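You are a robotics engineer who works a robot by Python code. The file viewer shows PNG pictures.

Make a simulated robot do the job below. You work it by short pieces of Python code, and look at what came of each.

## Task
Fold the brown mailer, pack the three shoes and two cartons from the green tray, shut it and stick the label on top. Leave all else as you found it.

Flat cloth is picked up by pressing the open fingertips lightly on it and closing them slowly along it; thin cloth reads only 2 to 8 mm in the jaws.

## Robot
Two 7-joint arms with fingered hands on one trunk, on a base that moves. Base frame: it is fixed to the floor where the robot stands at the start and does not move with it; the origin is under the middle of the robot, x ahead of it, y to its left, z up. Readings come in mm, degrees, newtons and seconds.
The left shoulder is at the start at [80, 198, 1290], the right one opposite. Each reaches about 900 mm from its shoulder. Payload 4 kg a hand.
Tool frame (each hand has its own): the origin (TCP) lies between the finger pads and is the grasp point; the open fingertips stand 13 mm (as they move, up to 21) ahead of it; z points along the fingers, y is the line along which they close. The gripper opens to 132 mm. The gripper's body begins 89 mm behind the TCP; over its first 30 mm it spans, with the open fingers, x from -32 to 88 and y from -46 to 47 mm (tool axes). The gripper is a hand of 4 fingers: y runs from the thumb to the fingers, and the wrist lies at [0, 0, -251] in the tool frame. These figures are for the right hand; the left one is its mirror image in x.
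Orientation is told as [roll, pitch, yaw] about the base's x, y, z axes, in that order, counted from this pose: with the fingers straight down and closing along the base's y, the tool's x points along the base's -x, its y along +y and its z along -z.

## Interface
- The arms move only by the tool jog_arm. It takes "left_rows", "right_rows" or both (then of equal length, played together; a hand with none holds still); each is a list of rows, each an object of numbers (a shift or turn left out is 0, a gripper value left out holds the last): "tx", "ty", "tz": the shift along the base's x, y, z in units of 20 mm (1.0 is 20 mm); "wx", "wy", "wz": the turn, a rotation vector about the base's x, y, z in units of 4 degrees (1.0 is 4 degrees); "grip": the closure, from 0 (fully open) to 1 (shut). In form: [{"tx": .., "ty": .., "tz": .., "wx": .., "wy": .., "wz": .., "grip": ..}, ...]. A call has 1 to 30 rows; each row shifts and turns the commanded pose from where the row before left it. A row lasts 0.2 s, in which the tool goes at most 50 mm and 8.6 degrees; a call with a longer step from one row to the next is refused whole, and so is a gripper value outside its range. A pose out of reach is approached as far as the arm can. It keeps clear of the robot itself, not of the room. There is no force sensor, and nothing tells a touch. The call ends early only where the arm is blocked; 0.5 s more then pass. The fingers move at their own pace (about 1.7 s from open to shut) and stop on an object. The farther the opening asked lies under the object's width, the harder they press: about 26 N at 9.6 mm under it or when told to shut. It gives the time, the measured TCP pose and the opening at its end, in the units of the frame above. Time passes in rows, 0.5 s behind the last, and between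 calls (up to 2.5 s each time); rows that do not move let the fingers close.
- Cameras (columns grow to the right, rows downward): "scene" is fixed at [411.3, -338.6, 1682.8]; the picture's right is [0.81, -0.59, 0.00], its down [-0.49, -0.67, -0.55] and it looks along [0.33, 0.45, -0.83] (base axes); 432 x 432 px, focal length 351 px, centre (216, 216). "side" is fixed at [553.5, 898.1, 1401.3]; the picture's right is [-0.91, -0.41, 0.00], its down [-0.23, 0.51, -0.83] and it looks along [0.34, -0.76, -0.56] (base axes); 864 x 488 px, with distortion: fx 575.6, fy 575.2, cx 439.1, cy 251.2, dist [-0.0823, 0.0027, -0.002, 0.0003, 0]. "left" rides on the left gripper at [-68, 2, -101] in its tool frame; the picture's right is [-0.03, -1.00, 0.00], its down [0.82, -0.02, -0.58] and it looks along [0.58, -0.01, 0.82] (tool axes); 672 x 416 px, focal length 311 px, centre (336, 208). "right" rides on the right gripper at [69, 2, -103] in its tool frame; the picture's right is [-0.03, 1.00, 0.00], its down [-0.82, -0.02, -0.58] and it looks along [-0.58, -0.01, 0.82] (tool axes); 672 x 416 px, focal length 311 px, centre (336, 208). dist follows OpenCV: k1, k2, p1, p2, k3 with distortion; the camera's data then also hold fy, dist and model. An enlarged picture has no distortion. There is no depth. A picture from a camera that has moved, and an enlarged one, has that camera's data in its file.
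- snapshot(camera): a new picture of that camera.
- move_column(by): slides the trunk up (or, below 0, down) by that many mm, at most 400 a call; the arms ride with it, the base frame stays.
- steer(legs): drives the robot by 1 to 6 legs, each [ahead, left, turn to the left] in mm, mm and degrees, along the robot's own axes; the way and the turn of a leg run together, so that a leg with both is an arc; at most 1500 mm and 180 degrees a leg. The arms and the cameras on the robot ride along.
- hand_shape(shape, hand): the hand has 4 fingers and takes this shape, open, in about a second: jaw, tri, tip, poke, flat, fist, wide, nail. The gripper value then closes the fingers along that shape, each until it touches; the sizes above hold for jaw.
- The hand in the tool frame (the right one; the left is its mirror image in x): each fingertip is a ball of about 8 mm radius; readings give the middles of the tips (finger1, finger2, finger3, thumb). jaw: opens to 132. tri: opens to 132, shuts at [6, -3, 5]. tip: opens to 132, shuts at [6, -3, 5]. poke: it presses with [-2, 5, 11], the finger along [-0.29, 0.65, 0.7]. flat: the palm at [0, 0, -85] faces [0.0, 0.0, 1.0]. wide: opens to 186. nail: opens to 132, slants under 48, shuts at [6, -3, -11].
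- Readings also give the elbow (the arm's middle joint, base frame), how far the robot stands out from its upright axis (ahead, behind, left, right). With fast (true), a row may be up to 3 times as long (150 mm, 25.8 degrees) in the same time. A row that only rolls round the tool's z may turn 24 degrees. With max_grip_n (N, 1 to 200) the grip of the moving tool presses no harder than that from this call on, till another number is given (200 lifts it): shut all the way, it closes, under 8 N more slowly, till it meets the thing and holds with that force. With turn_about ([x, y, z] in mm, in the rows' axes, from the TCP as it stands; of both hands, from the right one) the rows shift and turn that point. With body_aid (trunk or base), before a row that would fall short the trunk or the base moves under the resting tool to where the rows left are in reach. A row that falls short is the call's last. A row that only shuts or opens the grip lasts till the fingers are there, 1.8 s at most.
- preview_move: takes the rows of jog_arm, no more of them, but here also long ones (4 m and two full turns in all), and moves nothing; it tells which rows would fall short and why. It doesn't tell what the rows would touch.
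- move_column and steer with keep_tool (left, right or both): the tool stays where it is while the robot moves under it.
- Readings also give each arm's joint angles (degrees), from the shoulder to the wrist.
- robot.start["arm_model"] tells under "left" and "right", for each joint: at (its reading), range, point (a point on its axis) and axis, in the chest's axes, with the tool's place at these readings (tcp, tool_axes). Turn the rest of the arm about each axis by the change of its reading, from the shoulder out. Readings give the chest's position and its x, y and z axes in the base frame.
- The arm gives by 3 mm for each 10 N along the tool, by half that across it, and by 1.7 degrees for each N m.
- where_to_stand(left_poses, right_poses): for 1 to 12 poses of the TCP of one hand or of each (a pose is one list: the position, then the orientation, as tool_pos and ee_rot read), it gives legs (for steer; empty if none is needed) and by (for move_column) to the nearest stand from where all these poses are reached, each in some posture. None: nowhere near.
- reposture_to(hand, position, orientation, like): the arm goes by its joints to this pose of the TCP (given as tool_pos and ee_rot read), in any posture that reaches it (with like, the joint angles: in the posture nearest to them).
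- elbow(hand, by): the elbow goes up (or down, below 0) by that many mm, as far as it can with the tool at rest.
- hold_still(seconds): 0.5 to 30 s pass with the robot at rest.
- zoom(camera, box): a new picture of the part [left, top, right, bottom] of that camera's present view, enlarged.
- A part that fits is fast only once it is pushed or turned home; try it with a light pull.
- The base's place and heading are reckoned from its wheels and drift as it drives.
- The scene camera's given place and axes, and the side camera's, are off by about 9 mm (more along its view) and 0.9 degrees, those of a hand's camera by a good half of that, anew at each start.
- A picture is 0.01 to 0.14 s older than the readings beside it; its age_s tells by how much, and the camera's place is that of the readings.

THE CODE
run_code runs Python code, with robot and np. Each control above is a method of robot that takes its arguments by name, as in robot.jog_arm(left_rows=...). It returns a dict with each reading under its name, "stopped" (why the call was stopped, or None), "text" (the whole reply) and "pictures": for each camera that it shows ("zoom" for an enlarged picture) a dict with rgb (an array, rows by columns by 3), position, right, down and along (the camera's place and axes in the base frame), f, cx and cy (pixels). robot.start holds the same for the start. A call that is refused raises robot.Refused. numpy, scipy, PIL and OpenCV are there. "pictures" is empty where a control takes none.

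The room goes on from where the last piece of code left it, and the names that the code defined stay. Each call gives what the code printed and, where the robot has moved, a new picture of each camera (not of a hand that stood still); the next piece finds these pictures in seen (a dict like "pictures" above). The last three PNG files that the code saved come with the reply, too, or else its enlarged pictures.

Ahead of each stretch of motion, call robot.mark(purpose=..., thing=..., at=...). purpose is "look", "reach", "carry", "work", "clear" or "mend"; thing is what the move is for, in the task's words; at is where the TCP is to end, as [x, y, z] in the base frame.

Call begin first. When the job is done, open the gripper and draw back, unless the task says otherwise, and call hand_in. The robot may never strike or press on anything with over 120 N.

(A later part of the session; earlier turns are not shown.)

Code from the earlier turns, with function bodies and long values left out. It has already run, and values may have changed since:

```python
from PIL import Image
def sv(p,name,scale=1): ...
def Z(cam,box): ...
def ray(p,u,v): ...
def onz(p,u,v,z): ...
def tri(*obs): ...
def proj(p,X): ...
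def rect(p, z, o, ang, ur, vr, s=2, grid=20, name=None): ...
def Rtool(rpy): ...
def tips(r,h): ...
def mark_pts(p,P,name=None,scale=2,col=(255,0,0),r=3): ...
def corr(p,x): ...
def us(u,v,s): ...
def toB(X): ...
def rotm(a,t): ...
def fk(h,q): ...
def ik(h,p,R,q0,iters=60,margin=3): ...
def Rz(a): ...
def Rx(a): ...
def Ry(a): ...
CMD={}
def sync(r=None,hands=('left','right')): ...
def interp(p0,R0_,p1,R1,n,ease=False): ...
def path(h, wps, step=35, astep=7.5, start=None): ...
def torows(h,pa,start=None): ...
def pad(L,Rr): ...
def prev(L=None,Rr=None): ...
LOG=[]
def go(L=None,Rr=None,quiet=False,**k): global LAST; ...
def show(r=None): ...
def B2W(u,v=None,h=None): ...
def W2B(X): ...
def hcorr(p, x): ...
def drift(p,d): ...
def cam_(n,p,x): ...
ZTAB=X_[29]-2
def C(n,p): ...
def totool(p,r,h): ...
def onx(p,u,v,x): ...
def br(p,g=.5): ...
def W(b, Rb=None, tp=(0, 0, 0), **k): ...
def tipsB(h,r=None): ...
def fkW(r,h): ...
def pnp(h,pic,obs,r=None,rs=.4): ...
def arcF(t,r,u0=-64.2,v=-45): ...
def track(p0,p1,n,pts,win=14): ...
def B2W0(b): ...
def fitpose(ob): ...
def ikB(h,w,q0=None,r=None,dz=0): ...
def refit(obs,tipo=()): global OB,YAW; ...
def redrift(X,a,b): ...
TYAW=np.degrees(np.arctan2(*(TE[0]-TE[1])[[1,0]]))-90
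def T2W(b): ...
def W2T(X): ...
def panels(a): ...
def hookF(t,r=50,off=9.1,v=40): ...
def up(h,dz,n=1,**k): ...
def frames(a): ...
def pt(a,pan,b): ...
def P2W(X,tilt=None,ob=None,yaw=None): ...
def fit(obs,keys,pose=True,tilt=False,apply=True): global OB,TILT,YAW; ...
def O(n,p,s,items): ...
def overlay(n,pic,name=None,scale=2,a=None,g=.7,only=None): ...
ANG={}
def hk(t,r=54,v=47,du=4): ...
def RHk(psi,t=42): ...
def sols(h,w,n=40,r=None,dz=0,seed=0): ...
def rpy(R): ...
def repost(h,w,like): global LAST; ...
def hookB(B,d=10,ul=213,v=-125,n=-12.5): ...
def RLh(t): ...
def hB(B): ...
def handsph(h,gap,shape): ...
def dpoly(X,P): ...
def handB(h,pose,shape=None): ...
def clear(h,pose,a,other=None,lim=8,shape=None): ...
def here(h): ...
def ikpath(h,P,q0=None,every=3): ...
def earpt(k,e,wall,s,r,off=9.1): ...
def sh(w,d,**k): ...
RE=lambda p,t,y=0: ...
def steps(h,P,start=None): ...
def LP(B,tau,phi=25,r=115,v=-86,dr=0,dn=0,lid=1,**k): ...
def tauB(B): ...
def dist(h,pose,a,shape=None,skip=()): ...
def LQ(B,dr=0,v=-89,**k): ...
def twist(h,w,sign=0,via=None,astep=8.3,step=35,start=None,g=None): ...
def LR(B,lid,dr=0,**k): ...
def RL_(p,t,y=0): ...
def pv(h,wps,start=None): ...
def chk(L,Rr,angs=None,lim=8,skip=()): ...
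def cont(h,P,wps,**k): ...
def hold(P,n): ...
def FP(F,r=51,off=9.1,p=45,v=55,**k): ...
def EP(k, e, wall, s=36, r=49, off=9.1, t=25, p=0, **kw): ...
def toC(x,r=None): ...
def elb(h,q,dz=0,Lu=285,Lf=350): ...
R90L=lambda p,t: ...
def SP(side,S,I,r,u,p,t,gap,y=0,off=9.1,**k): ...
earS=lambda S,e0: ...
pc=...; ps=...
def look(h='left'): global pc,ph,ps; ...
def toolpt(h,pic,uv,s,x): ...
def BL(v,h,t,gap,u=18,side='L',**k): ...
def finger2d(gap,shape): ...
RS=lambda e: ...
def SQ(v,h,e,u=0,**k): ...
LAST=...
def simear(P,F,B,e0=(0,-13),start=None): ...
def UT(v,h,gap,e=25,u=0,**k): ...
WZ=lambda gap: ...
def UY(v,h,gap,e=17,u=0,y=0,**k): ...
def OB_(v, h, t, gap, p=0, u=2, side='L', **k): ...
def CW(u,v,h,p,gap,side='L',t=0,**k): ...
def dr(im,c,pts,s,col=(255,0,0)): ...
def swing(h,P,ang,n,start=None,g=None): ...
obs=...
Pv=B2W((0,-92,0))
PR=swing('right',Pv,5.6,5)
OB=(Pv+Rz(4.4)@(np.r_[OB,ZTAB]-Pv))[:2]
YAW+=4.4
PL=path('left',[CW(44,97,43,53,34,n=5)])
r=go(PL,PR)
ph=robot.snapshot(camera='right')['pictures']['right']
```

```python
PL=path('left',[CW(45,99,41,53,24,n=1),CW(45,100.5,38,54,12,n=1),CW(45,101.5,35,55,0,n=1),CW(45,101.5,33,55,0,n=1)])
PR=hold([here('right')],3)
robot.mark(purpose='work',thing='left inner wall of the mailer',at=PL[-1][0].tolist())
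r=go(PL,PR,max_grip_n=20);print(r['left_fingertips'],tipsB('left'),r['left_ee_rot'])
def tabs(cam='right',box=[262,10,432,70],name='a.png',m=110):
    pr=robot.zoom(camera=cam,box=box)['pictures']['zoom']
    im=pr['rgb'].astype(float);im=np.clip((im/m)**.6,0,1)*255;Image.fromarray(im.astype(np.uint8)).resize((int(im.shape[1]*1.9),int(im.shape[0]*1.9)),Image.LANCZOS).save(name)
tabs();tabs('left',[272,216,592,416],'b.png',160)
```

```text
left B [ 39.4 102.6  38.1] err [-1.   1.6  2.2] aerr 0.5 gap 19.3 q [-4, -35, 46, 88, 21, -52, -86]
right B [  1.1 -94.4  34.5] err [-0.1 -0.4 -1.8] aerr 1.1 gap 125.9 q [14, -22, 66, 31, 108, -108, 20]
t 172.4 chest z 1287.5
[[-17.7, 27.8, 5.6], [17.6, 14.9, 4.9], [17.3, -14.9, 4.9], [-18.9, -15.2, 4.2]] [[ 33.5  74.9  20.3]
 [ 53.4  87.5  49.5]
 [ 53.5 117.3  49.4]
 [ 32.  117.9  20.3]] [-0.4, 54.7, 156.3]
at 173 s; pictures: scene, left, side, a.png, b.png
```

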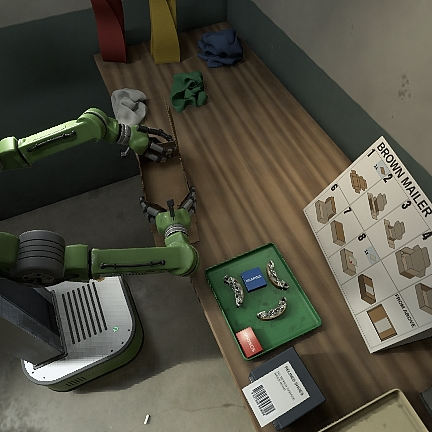

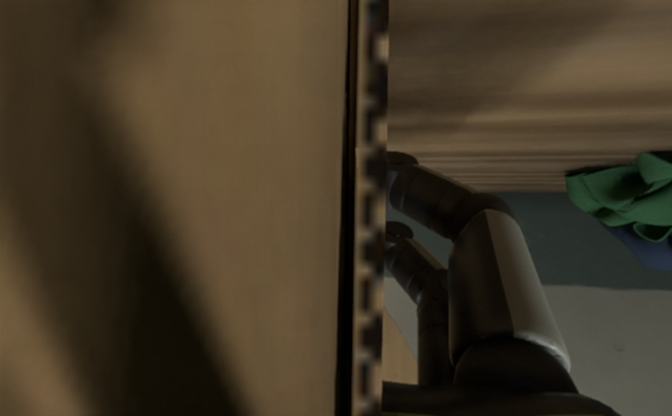

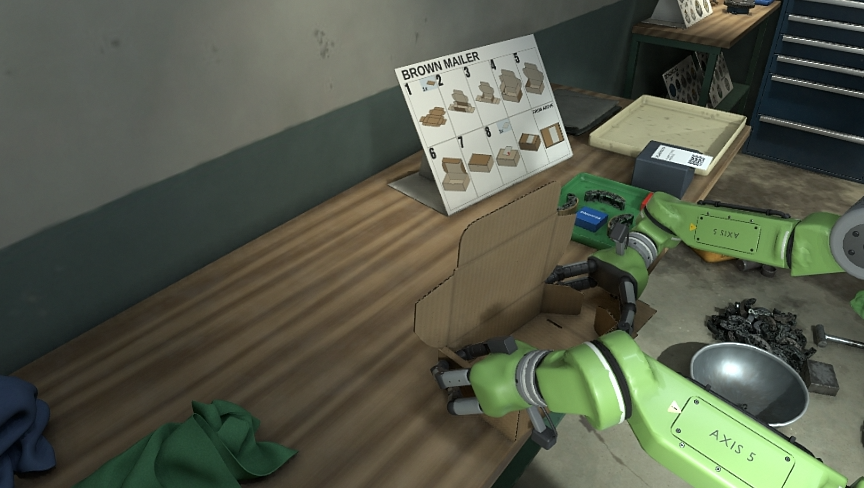

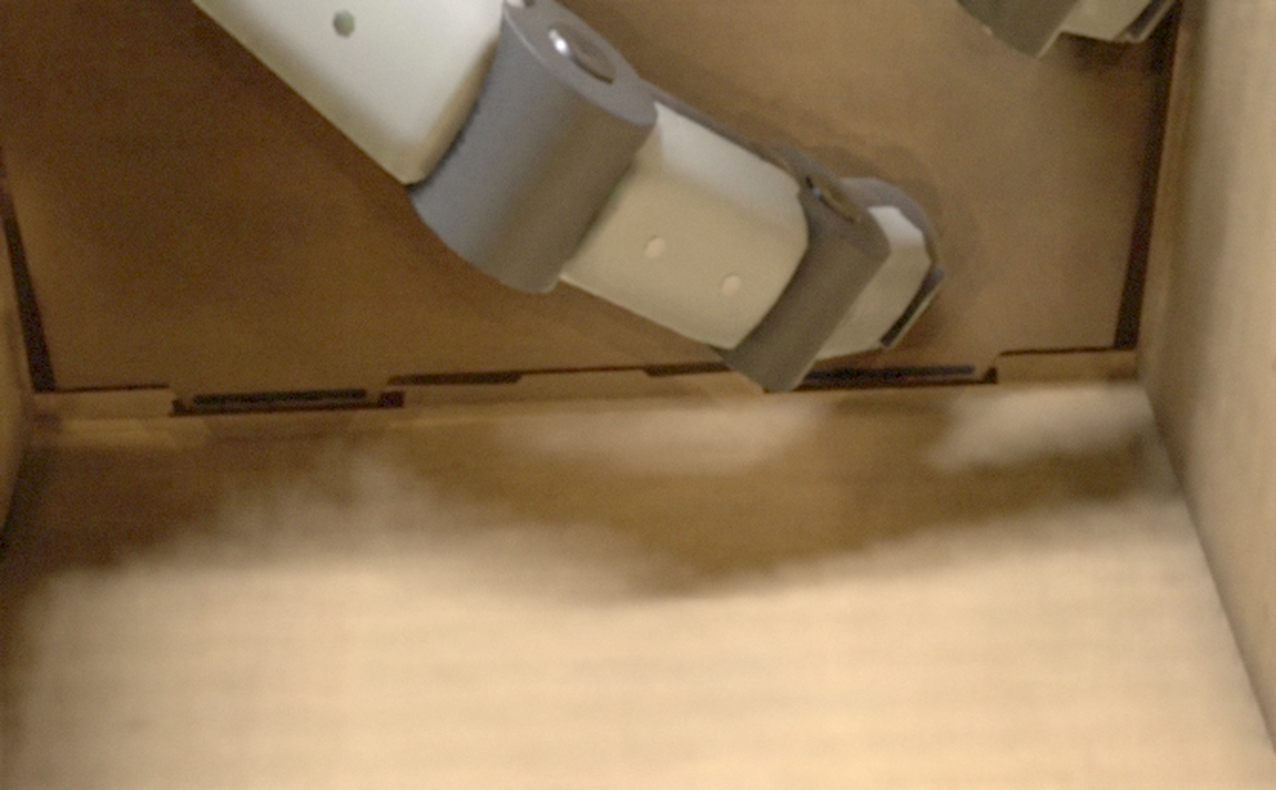

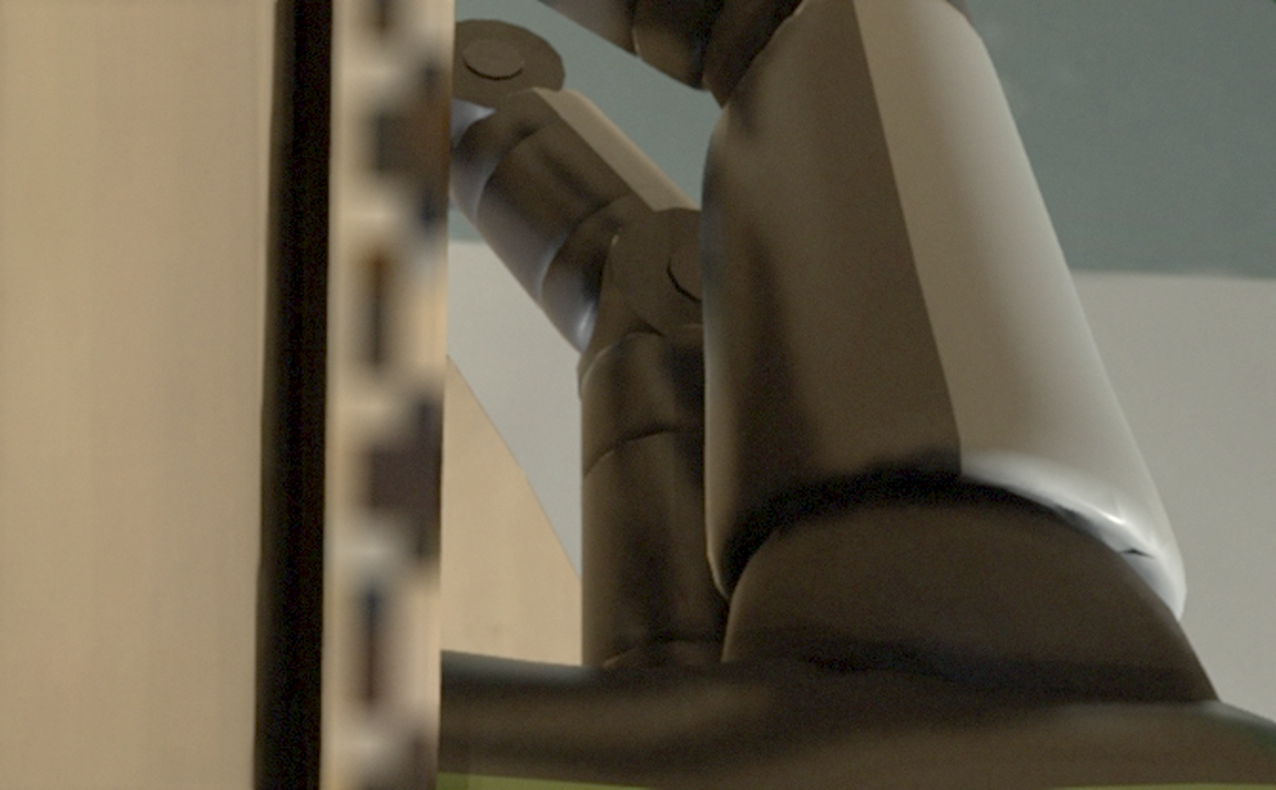

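```python
r=go(hold([here('left')],2),None,max_grip_n=200);print(r['left_fingertips'],tipsB('left'),r['left_ee_rot'])
tabs()
```

```text
left B [ 39.4 105.2  36. ] err [0.  4.  0.1] aerr 1.0 gap 12.3 q [-4, -35, 46, 88, 21, -52, -86]
right B [  1.1 -95.6  36.1] err [-0.6 -1.5 -0.2] aerr 0.8 gap 126.0 q [14, -22, 66, 31, 108, -108, 20]
t 173.9 chest z 1287.4
[[-18.0, 15.0, 1.8], [18.3, 11.0, 2.2], [18.0, -8.0, 2.5], [-18.1, -6.8, 3.8]] [[ 30.3  90.4  20.1]
 [ 51.8  94.   49.4]
 [ 51.9 113.   49.3]
 [ 31.9 112.2  19.1]] [-1.3, 54.4, 155.8]
at 174 s; pictures: scene, side, a.png
```

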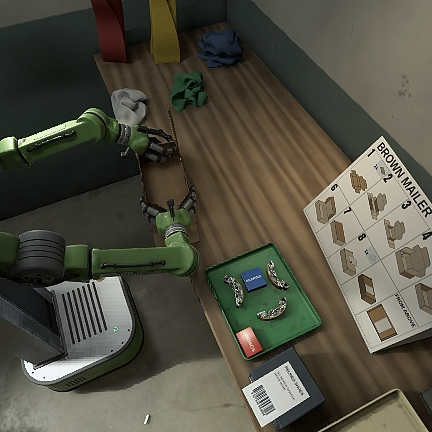

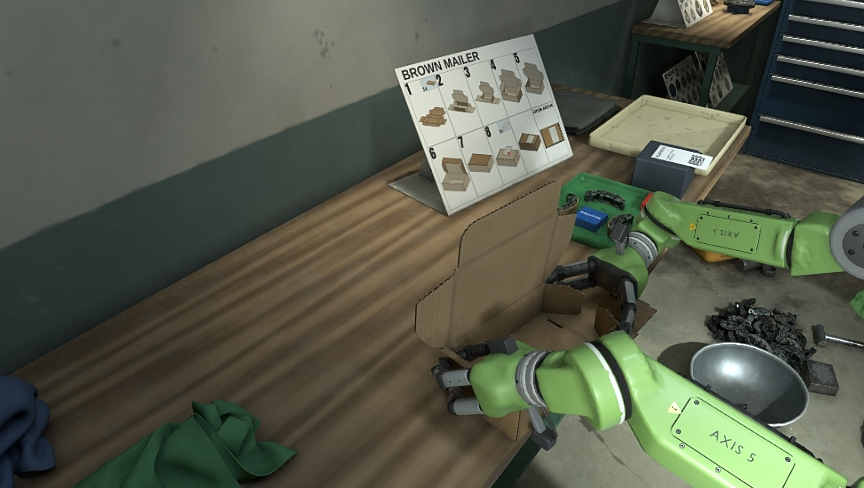

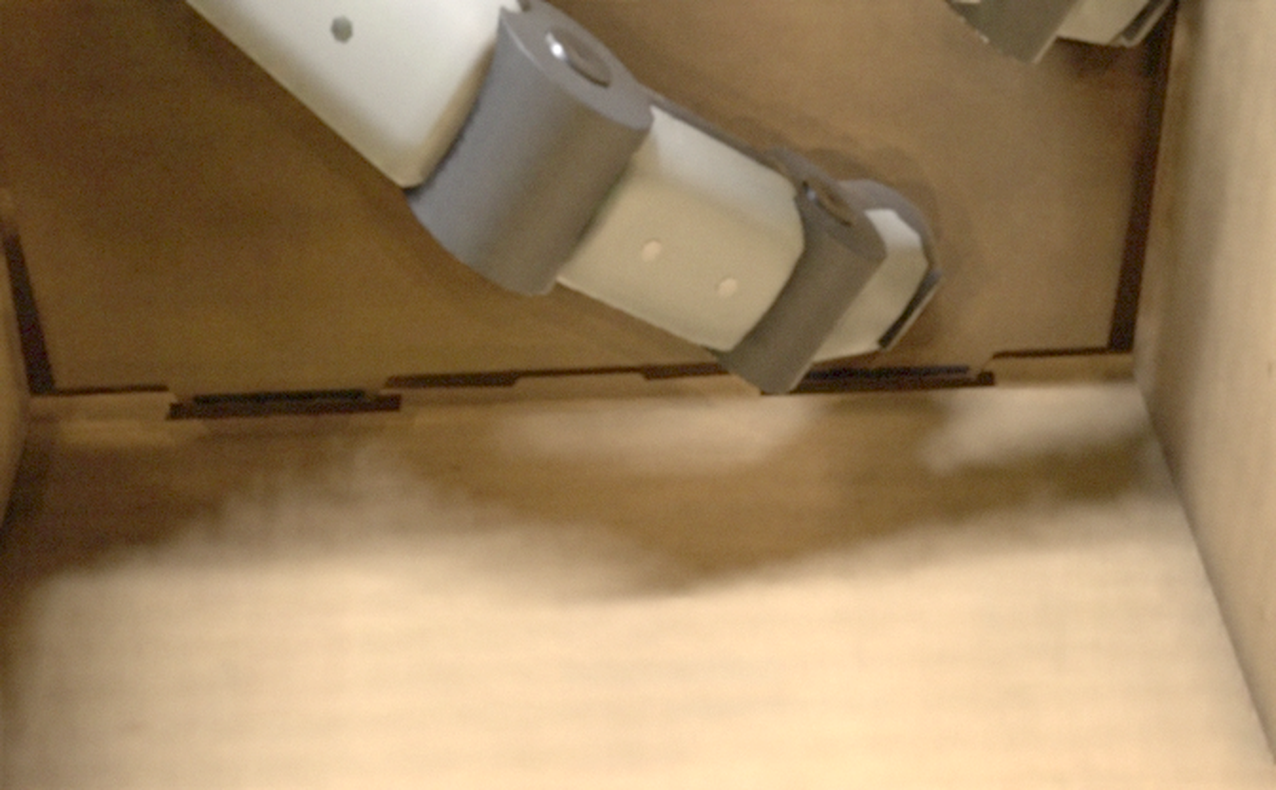

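```python
PL=path('left',[CW(46,101.5,30,58,0,n=1),CW(47,101.5,27,61,0,n=1)])
print([elb('left',p) for p in PL])
robot.mark(purpose='work',thing='left inner wall of the mailer',at=PL[-1][0].tolist())
r=go(PL,None);print(r['left_fingertips'],tipsB('left'),r['left_ee_rot'])
tabs();p3=Z('side',[400,330,600,460]);sv(br(p3,.6),'c.png',1.5)
```

```text
[[43, 201, -291], [38, 201, -290]]
left B [ 40.2 105.1  37. ] err [-0.9  4.3  7.5] aerr 3.6 gap 12.3 q [-3, -35, 44, 89, 23, -47, -91]
right B [  1.2 -96.8  33.9] err [-0.9 -2.6 -2.4] aerr 1.3 gap 126.1 q [14, -22, 66, 32, 107, -108, 19]
t 174.8 chest z 1287.4
[[-17.7, 11.0, 1.1], [17.9, 12.1, 3.8], [18.5, -6.7, 2.5], [-17.3, -6.5, 1.3]] [[ 31.4  94.3  21.4]
 [ 52.8  92.7  50. ]
 [ 52.3 111.5  51.3]
 [ 32.1 111.8  21.7]] [-0.6, 57.5, 155.5]
at 175 s; pictures: scene, right, left, side, a.png, c.png
```

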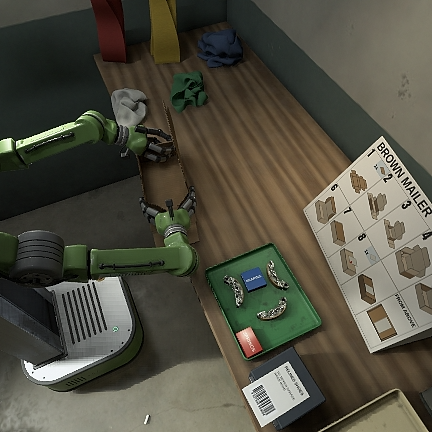

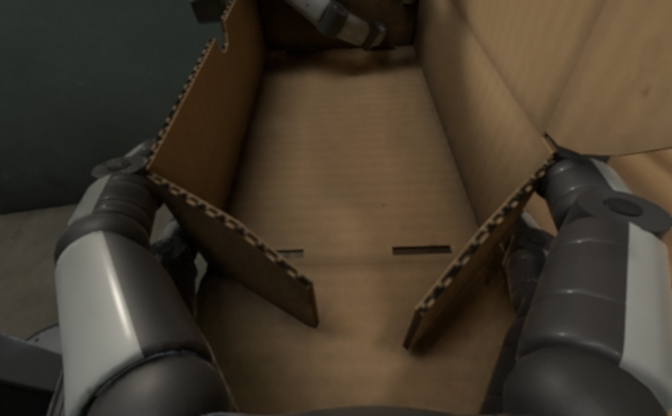

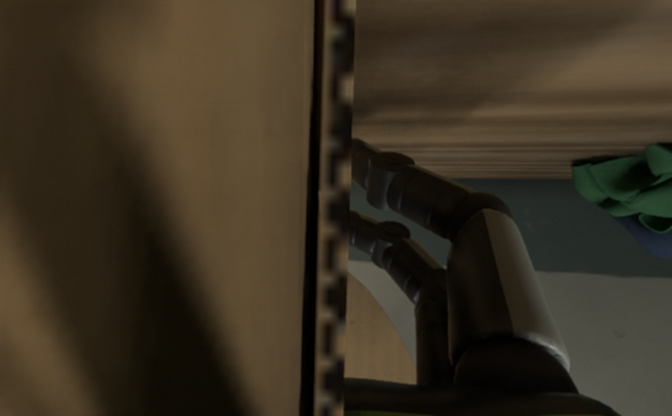

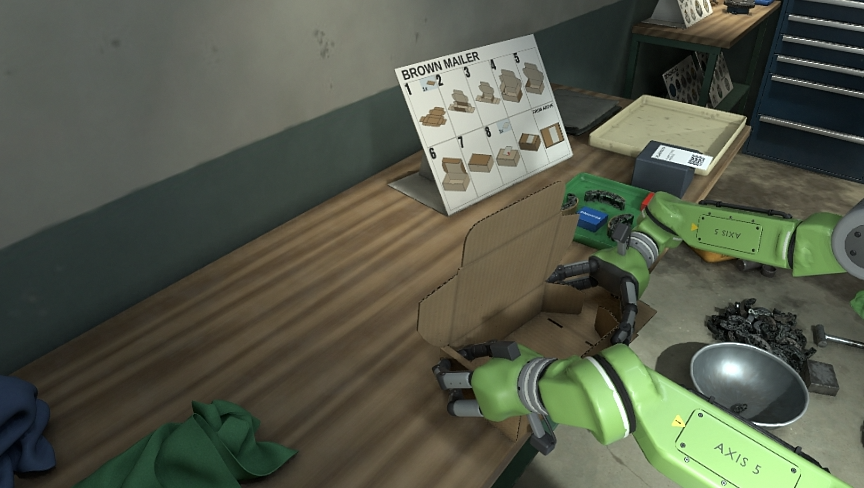

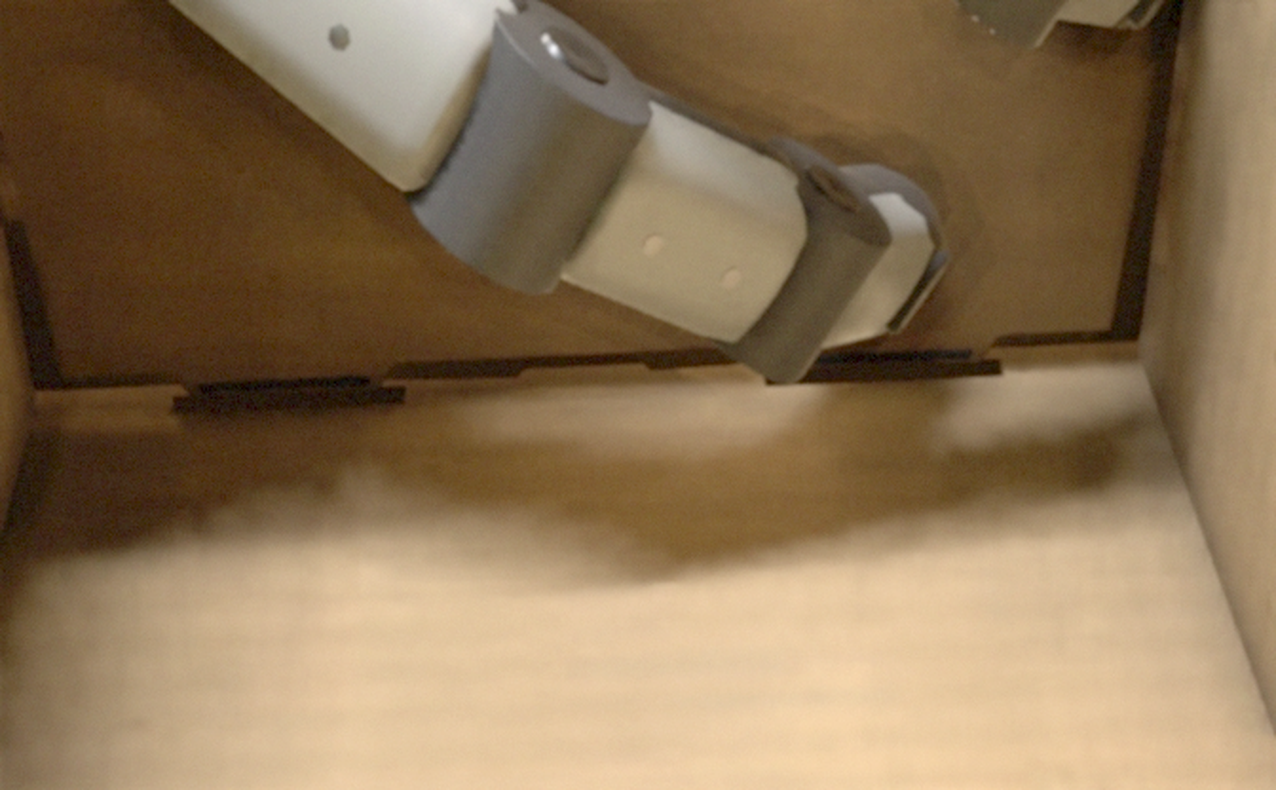

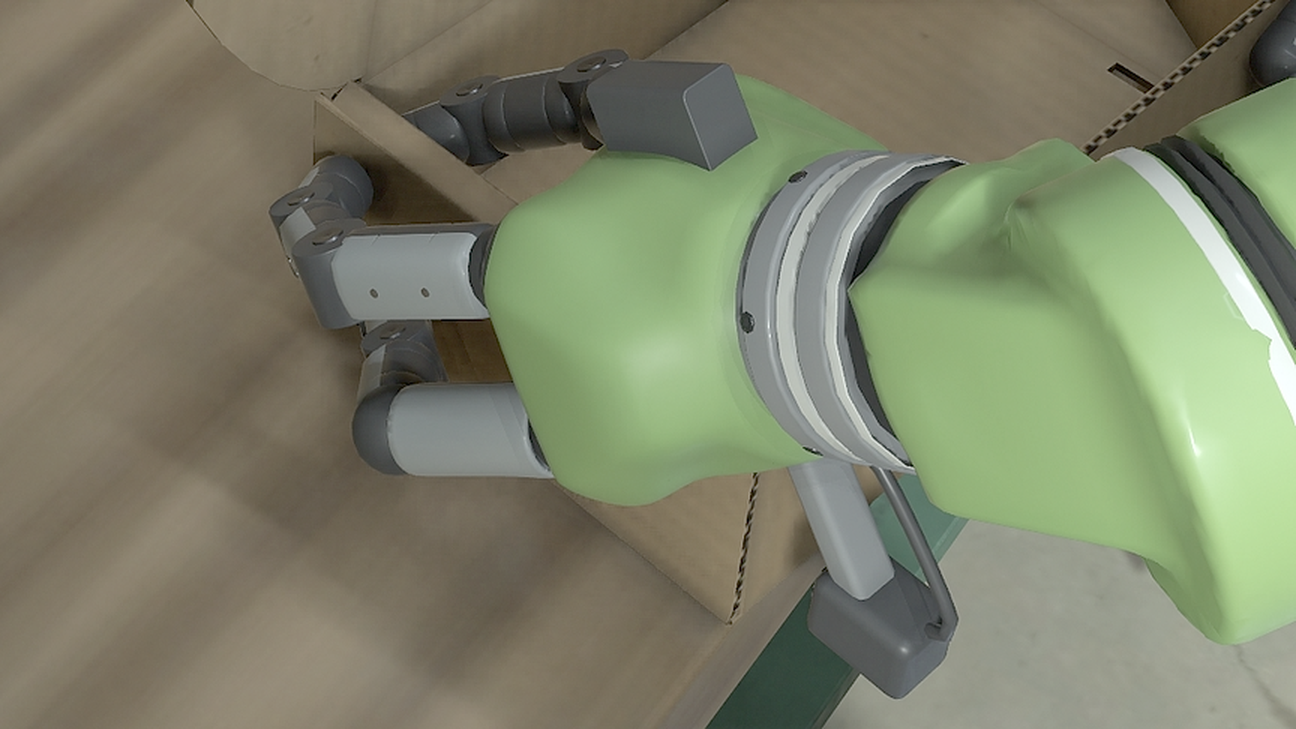

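```python
p3=Z('side',[400,310,544,391]);c=C('side',p3)
im=br(p3,.6)['rgb'];q0=(proj(c,B2W((63.5,107,65.1)))[0]);print(q0)
for d in((0,-1,0),(0,0,1),(-1,0,0)):print(d,proj(c,B2W(np.array((63.5,107,65.1))+d))[0]-q0)
x0,y0=int(q0[0])-50,int(q0[1])-50
Image.fromarray(im[y0:y0+110,x0:x0+140]).resize((1260,990),Image.BICUBIC).save('a.png');print(x0,y0)
p2=Z('scene',[130,110,202,182]);im=p2['rgb'].astype(float);im=np.clip((im/110)**.6,0,1)*255;Image.fromarray(im.astype(np.uint8)).resize((1080,1080),Image.LANCZOS).save('b.png')
pr=robot.zoom(camera='right',box=[262,10,374,80])['pictures']['zoom'];im=pr['rgb'].astype(float);im=np.clip((im/80)**.6,0,1)*255;Image.fromarray(im.astype(np.uint8)).resize((1344,832),Image.LANCZOS).save('c.png')
c=C('right',pr);q0=proj(c,B2W((-35,101,2.2)))[0]
for d in((0,-1,0),(0,0,1),(1,0,0)):print(d,2*(proj(c,B2W(np.array((-35,101,2.2))+d))[0]-q0))
```

```text
[256.2 242.8]
(0, -1, 0) [ 3.4 -2.2]
(0, 0, 1) [ 0.  -3.4]
(-1, 0, 0) [3.2 2.4]
206 192
(0, -1, 0) [-0.8  6.4]
(0, 0, 1) [ -1.4 -13.6]
(1, 0, 0) [13.4 -0.3]
at 175 s; pictures: a.png, b.png, c.png
```

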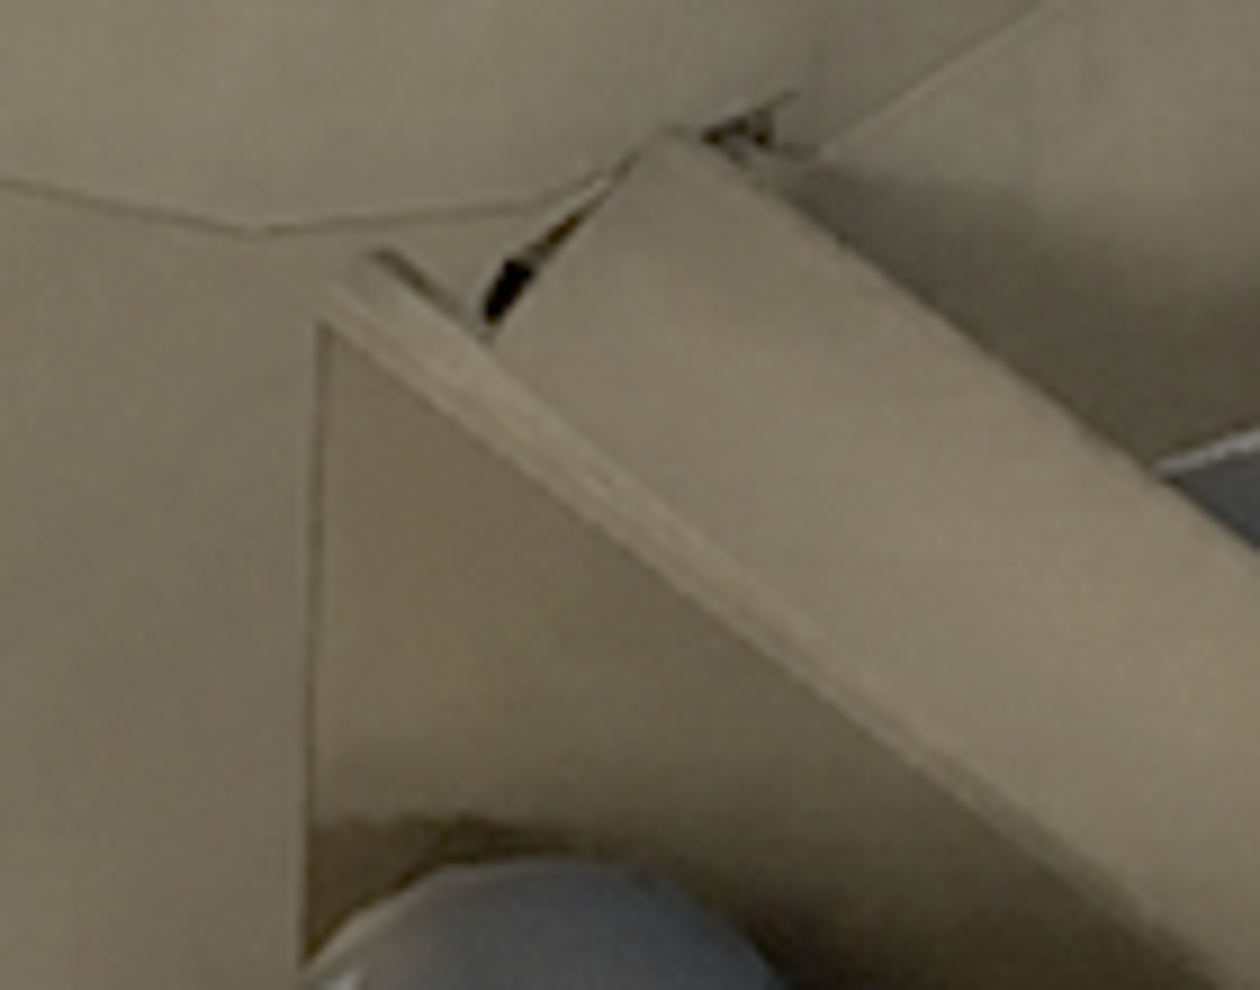

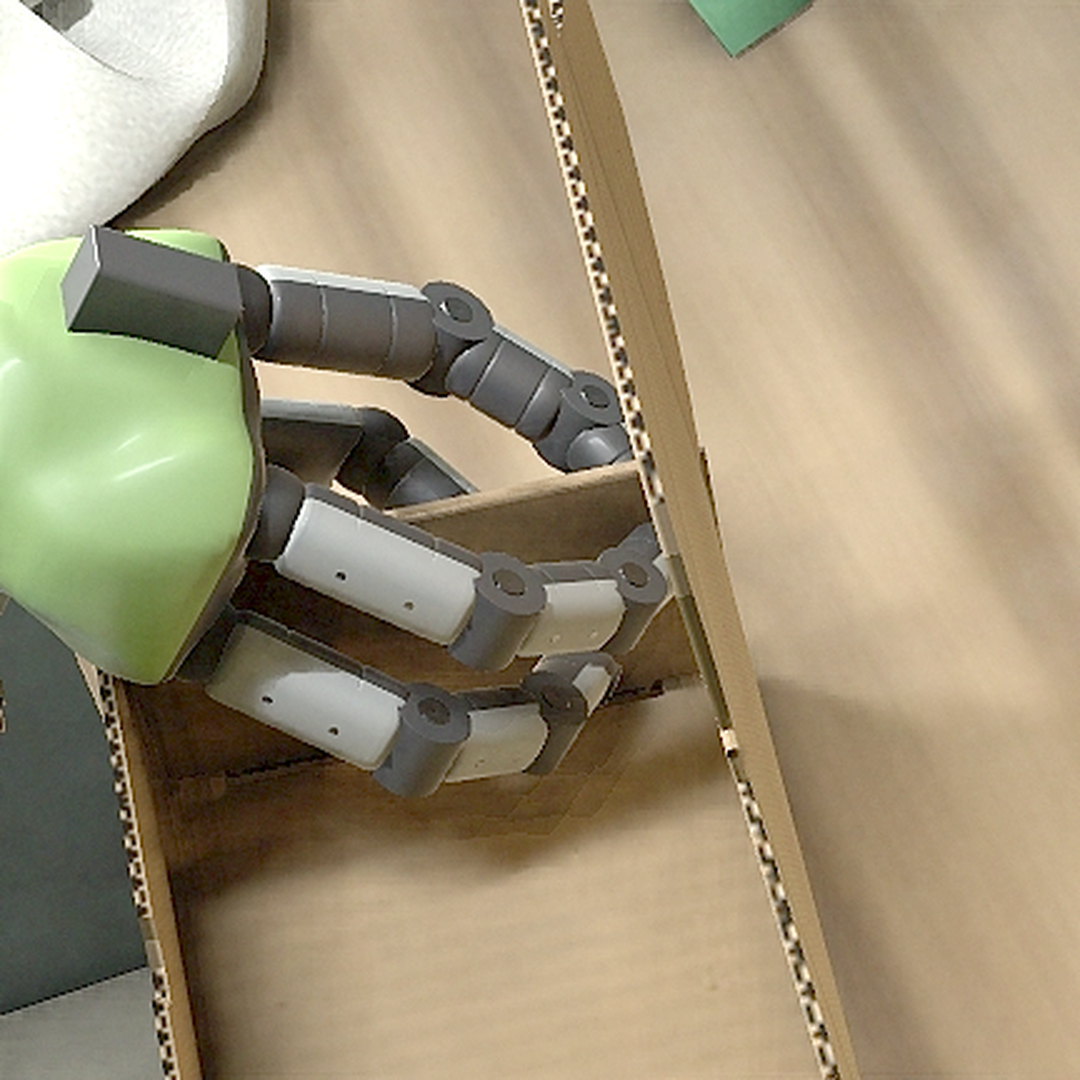

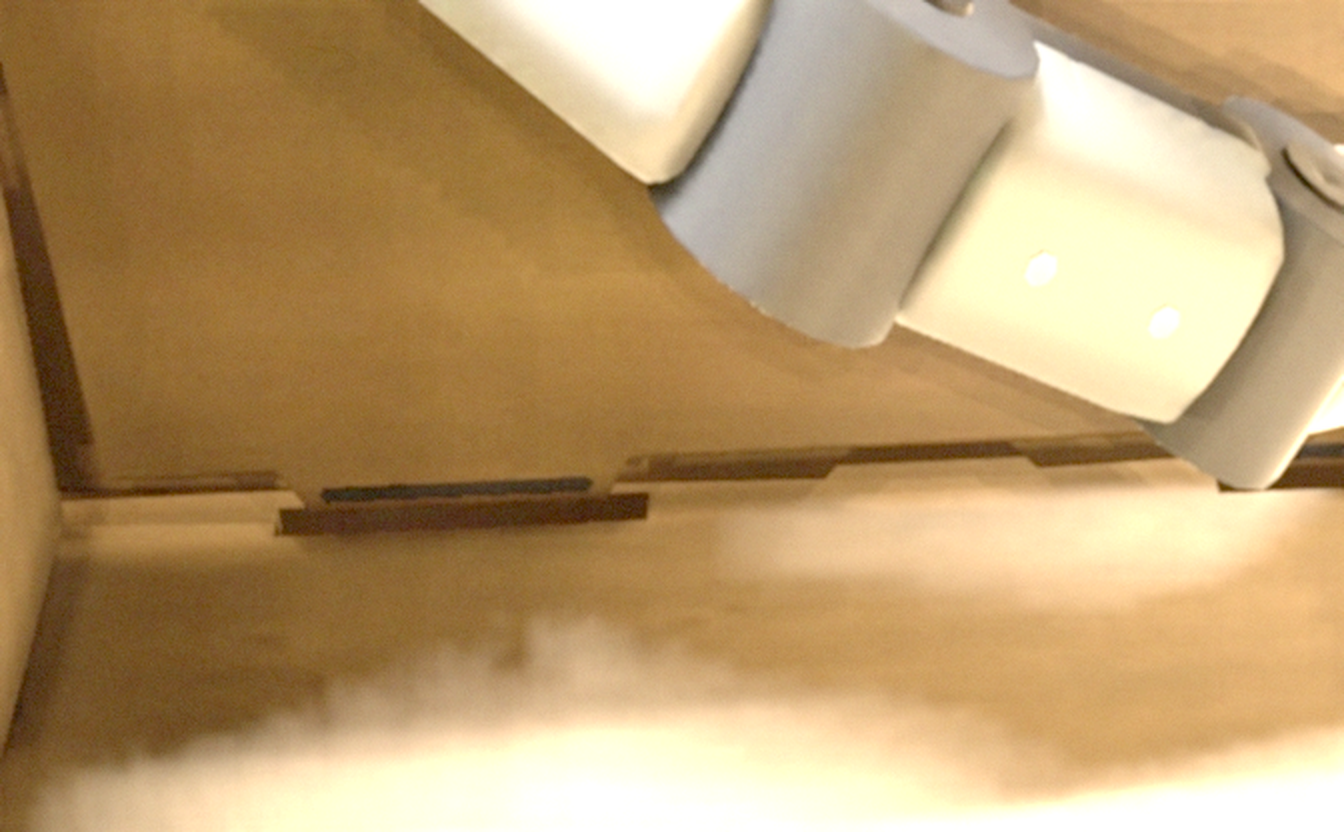

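```python
PL=path('left',[CW(48.5,101.5,23.5,63.5,0,n=1),CW(50,101.5,20,66,0,n=1)])
print([elb('left',p) for p in PL])
robot.mark(purpose='work',thing='left inner wall of the mailer',at=PL[-1][0].tolist())
r=go(PL,None);print(r['left_fingertips'],tipsB('left'),r['left_ee_rot'])
def chkL():
    p3=Z('side',[400,310,544,391]);im=br(p3,.6)['rgb'];Image.fromarray(im[192:302,206:346]).resize((1260,990),Image.BICUBIC).save('a.png')
    pr=robot.zoom(camera='right',box=[262,10,374,80])['pictures']['zoom'];im=pr['rgb'].astype(float);im=np.clip((im/80)**.6,0,1)*255;Image.fromarray(im.astype(np.uint8)).resize((1344,832),Image.LANCZOS).save('c.png')
chkL()
```

```text
[[38, 201, -290], [37, 201, -290]]
left B [ 44.8 102.7  49.4] err [-0.1  1.4 27.3] aerr 2.7 gap 12.7 q [-2, -35, 41, 89, 28, -37, -99]
right B [  1.3 -99.2  40.5] err [-1.8 -4.8  4.2] aerr 2.7 gap 126.1 q [14, -22, 66, 32, 108, -109, 18]
t 175.7 chest z 1287.2
[[-18.4, 12.8, 0.7], [17.9, 13.1, 4.6], [17.6, -5.2, 1.5], [-17.3, -6.5, 1.3]] [[ 37.3  89.5  32.9]
 [ 56.5  89.8  64. ]
 [ 53.9 108.2  64.4]
 [ 38.7 108.8  33. ]] [4.3, 64.4, 159.7]
at 176 s; pictures: scene, right, left, side, a.png, c.png
```

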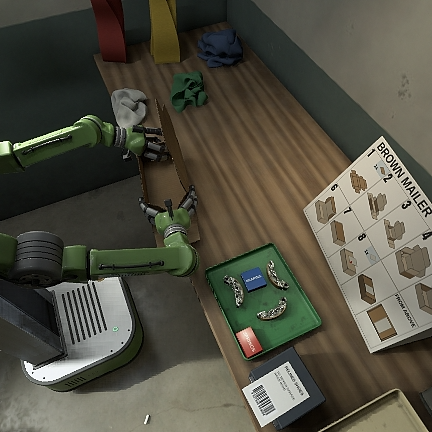

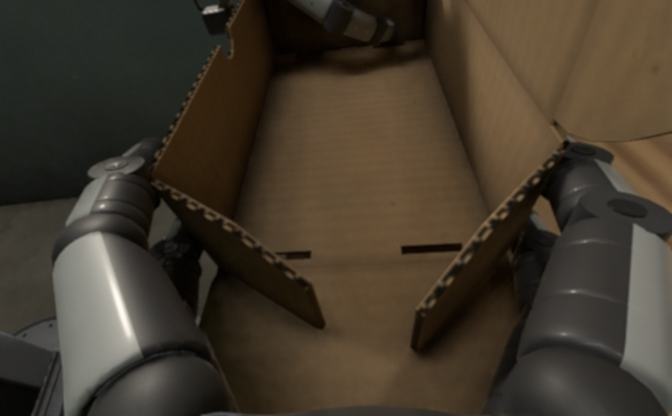

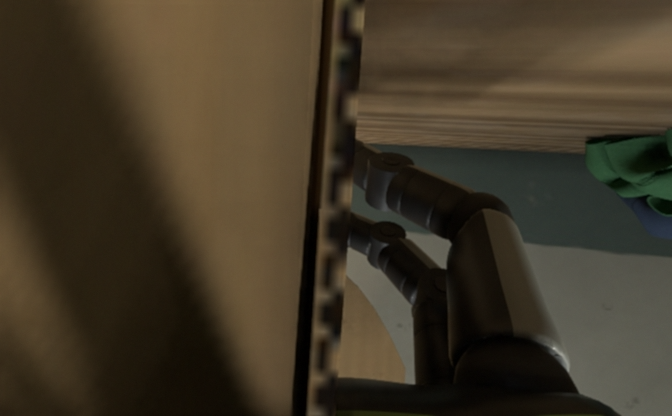

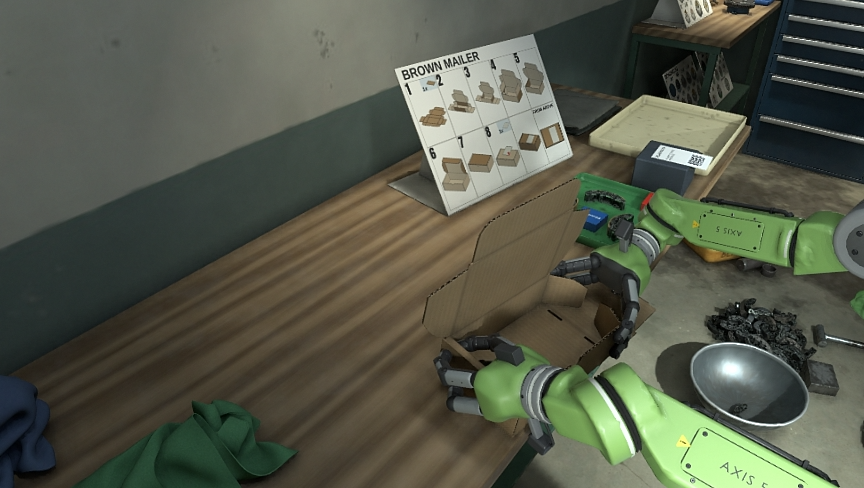

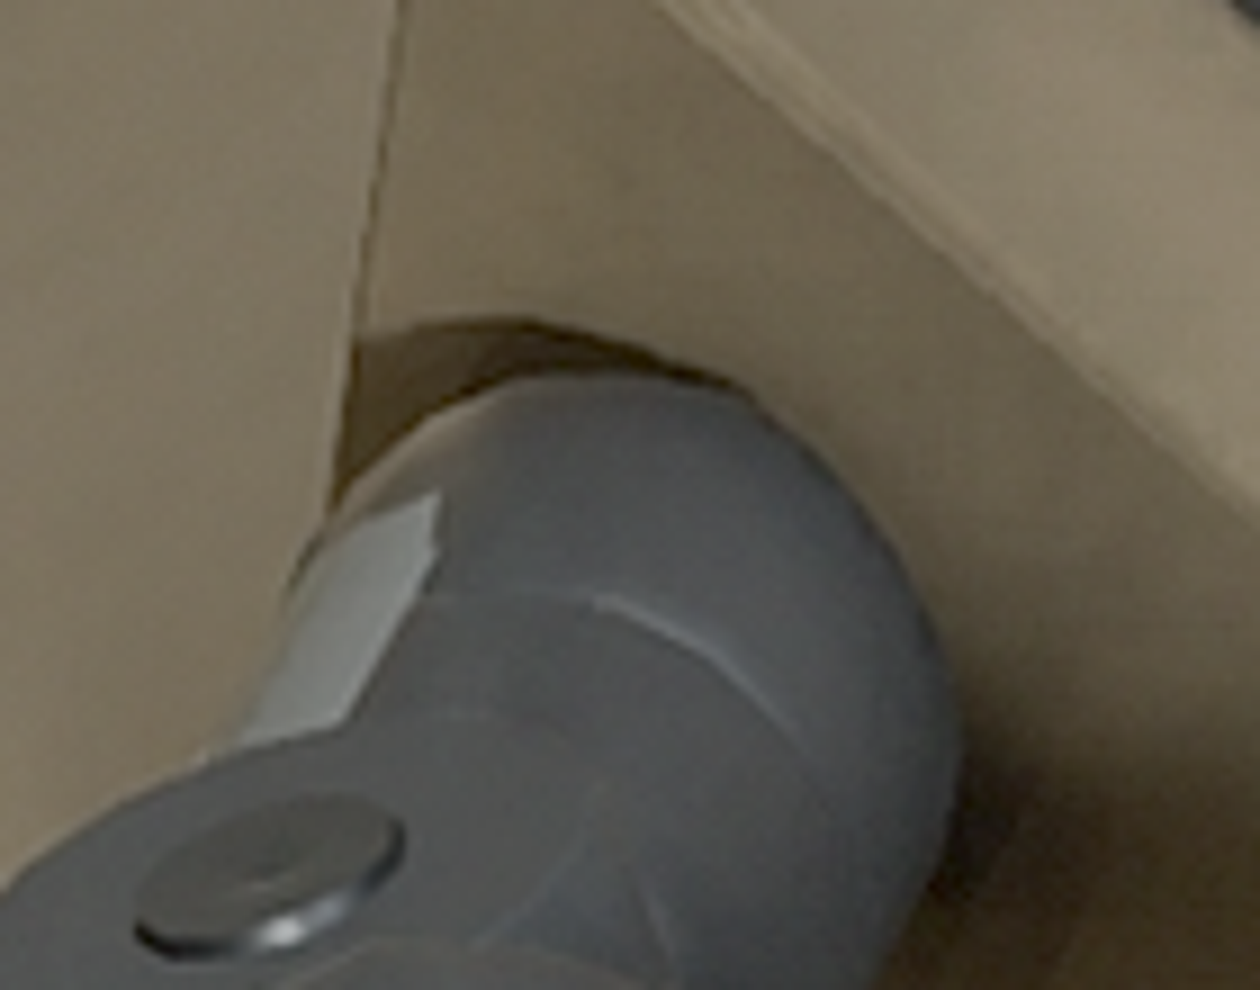

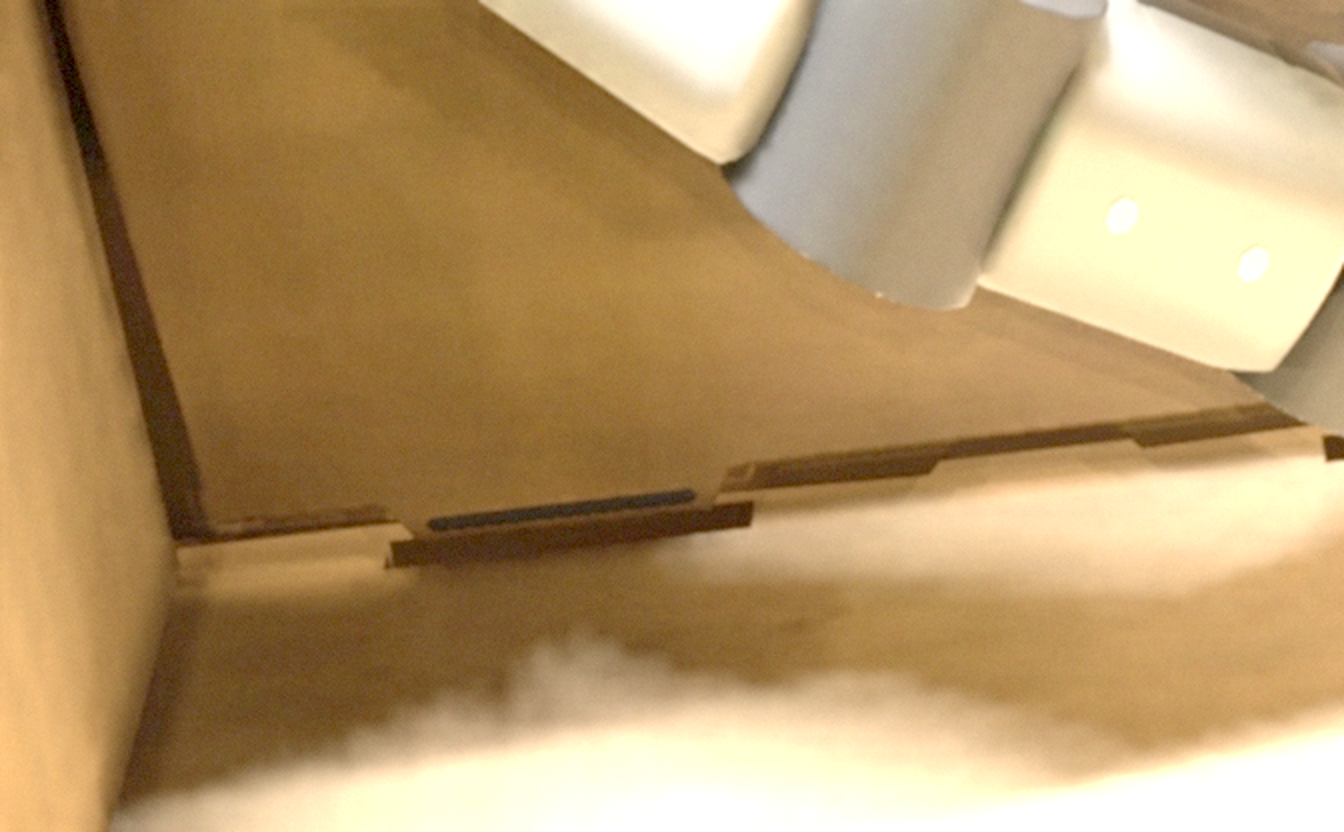

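```python
print(LAST['text']);print(LAST['stopped'])
for r_ in LOG[-4:]:print(r_['time'],toC(np.array(r_['left_elbow'])).round(),r_['left_joint angles'],r_['chest position'])
s=robot.snapshot(camera='side');print(s['text']);sv(br(s['pictures']['side'],.7),'a.png',1.5)
p2=Z('scene',[0,60,200,260]);sv(br(p2,.6),'b.png',2.4)
```

```text
time: 175.7
left_tool_pos: [775.3, 411.6, 869.2]
left_ee_rot: [4.3, 64.4, 159.7]
left_finger_gap: 12.7
left_shape: jaw
left_fingertips: [[-18.4, 12.8, 0.7], [17.9, 13.1, 4.6], [17.6, -5.2, 1.5], [-17.3, -6.5, 1.3]]
left_joint angles: [-2.1, -35.0, 40.6, 89.1, 28.0, -37.3, -98.8]
left_elbow: [274.2, 582.0, 985.3]
right_tool_pos: [656.3, 242.8, 860.3]
right_ee_rot: [9.0, 73.0, -103.6]
right_finger_gap: 126.1
right_shape: wide
right_fingertips: [[17.7, 74.5, 2.7], [-17.9, 75.9, 2.7], [-17.5, -72.0, 5.2], [19.1, -75.1, 2.4]]
right_joint angles: [14.3, -21.5, 66.2, 31.9, 107.7, -108.6, 18.4]
right_elbow: [304.2, 149.9, 1037.1]
left joints allow a turn about the tool's z of: [70.0, -330.0]
trunk travel left (down, up): [-699.0, 141.0]
robot x, y, heading: [197.1, 396.0, -12.1]
stands out: [585.0, 275.0, 275.0, 341.0]
chest position: [192.1, 397.5, 1287.2]
chest axes: [[0.9775, -0.2107, 0.0032], [0.2107, 0.9775, 0.0007], [-0.0033, 0.0, 1.0]]
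None
172.4 [  50.  200. -297.] [-4.5, -35.2, 45.5, 88.5, 21.3, -51.8, -85.8] [197.8, 396.3, 1287.5]
173.9 [  53.  200. -297.] [-4.3, -35.0, 45.5, 88.3, 21.0, -52.2, -86.0] [198.3, 396.5, 1287.4]
174.8 [  46.  201. -298.] [-3.4, -35.1, 43.6, 88.8, 22.9, -47.2, -90.6] [196.6, 397.6, 1287.4]
175.7 [  40.  197. -302.] [-2.1, -35.0, 40.6, 89.1, 28.0, -37.3, -98.8] [192.1, 397.5, 1287.2]
taken
at 176 s; pictures: a.png, b.png
```

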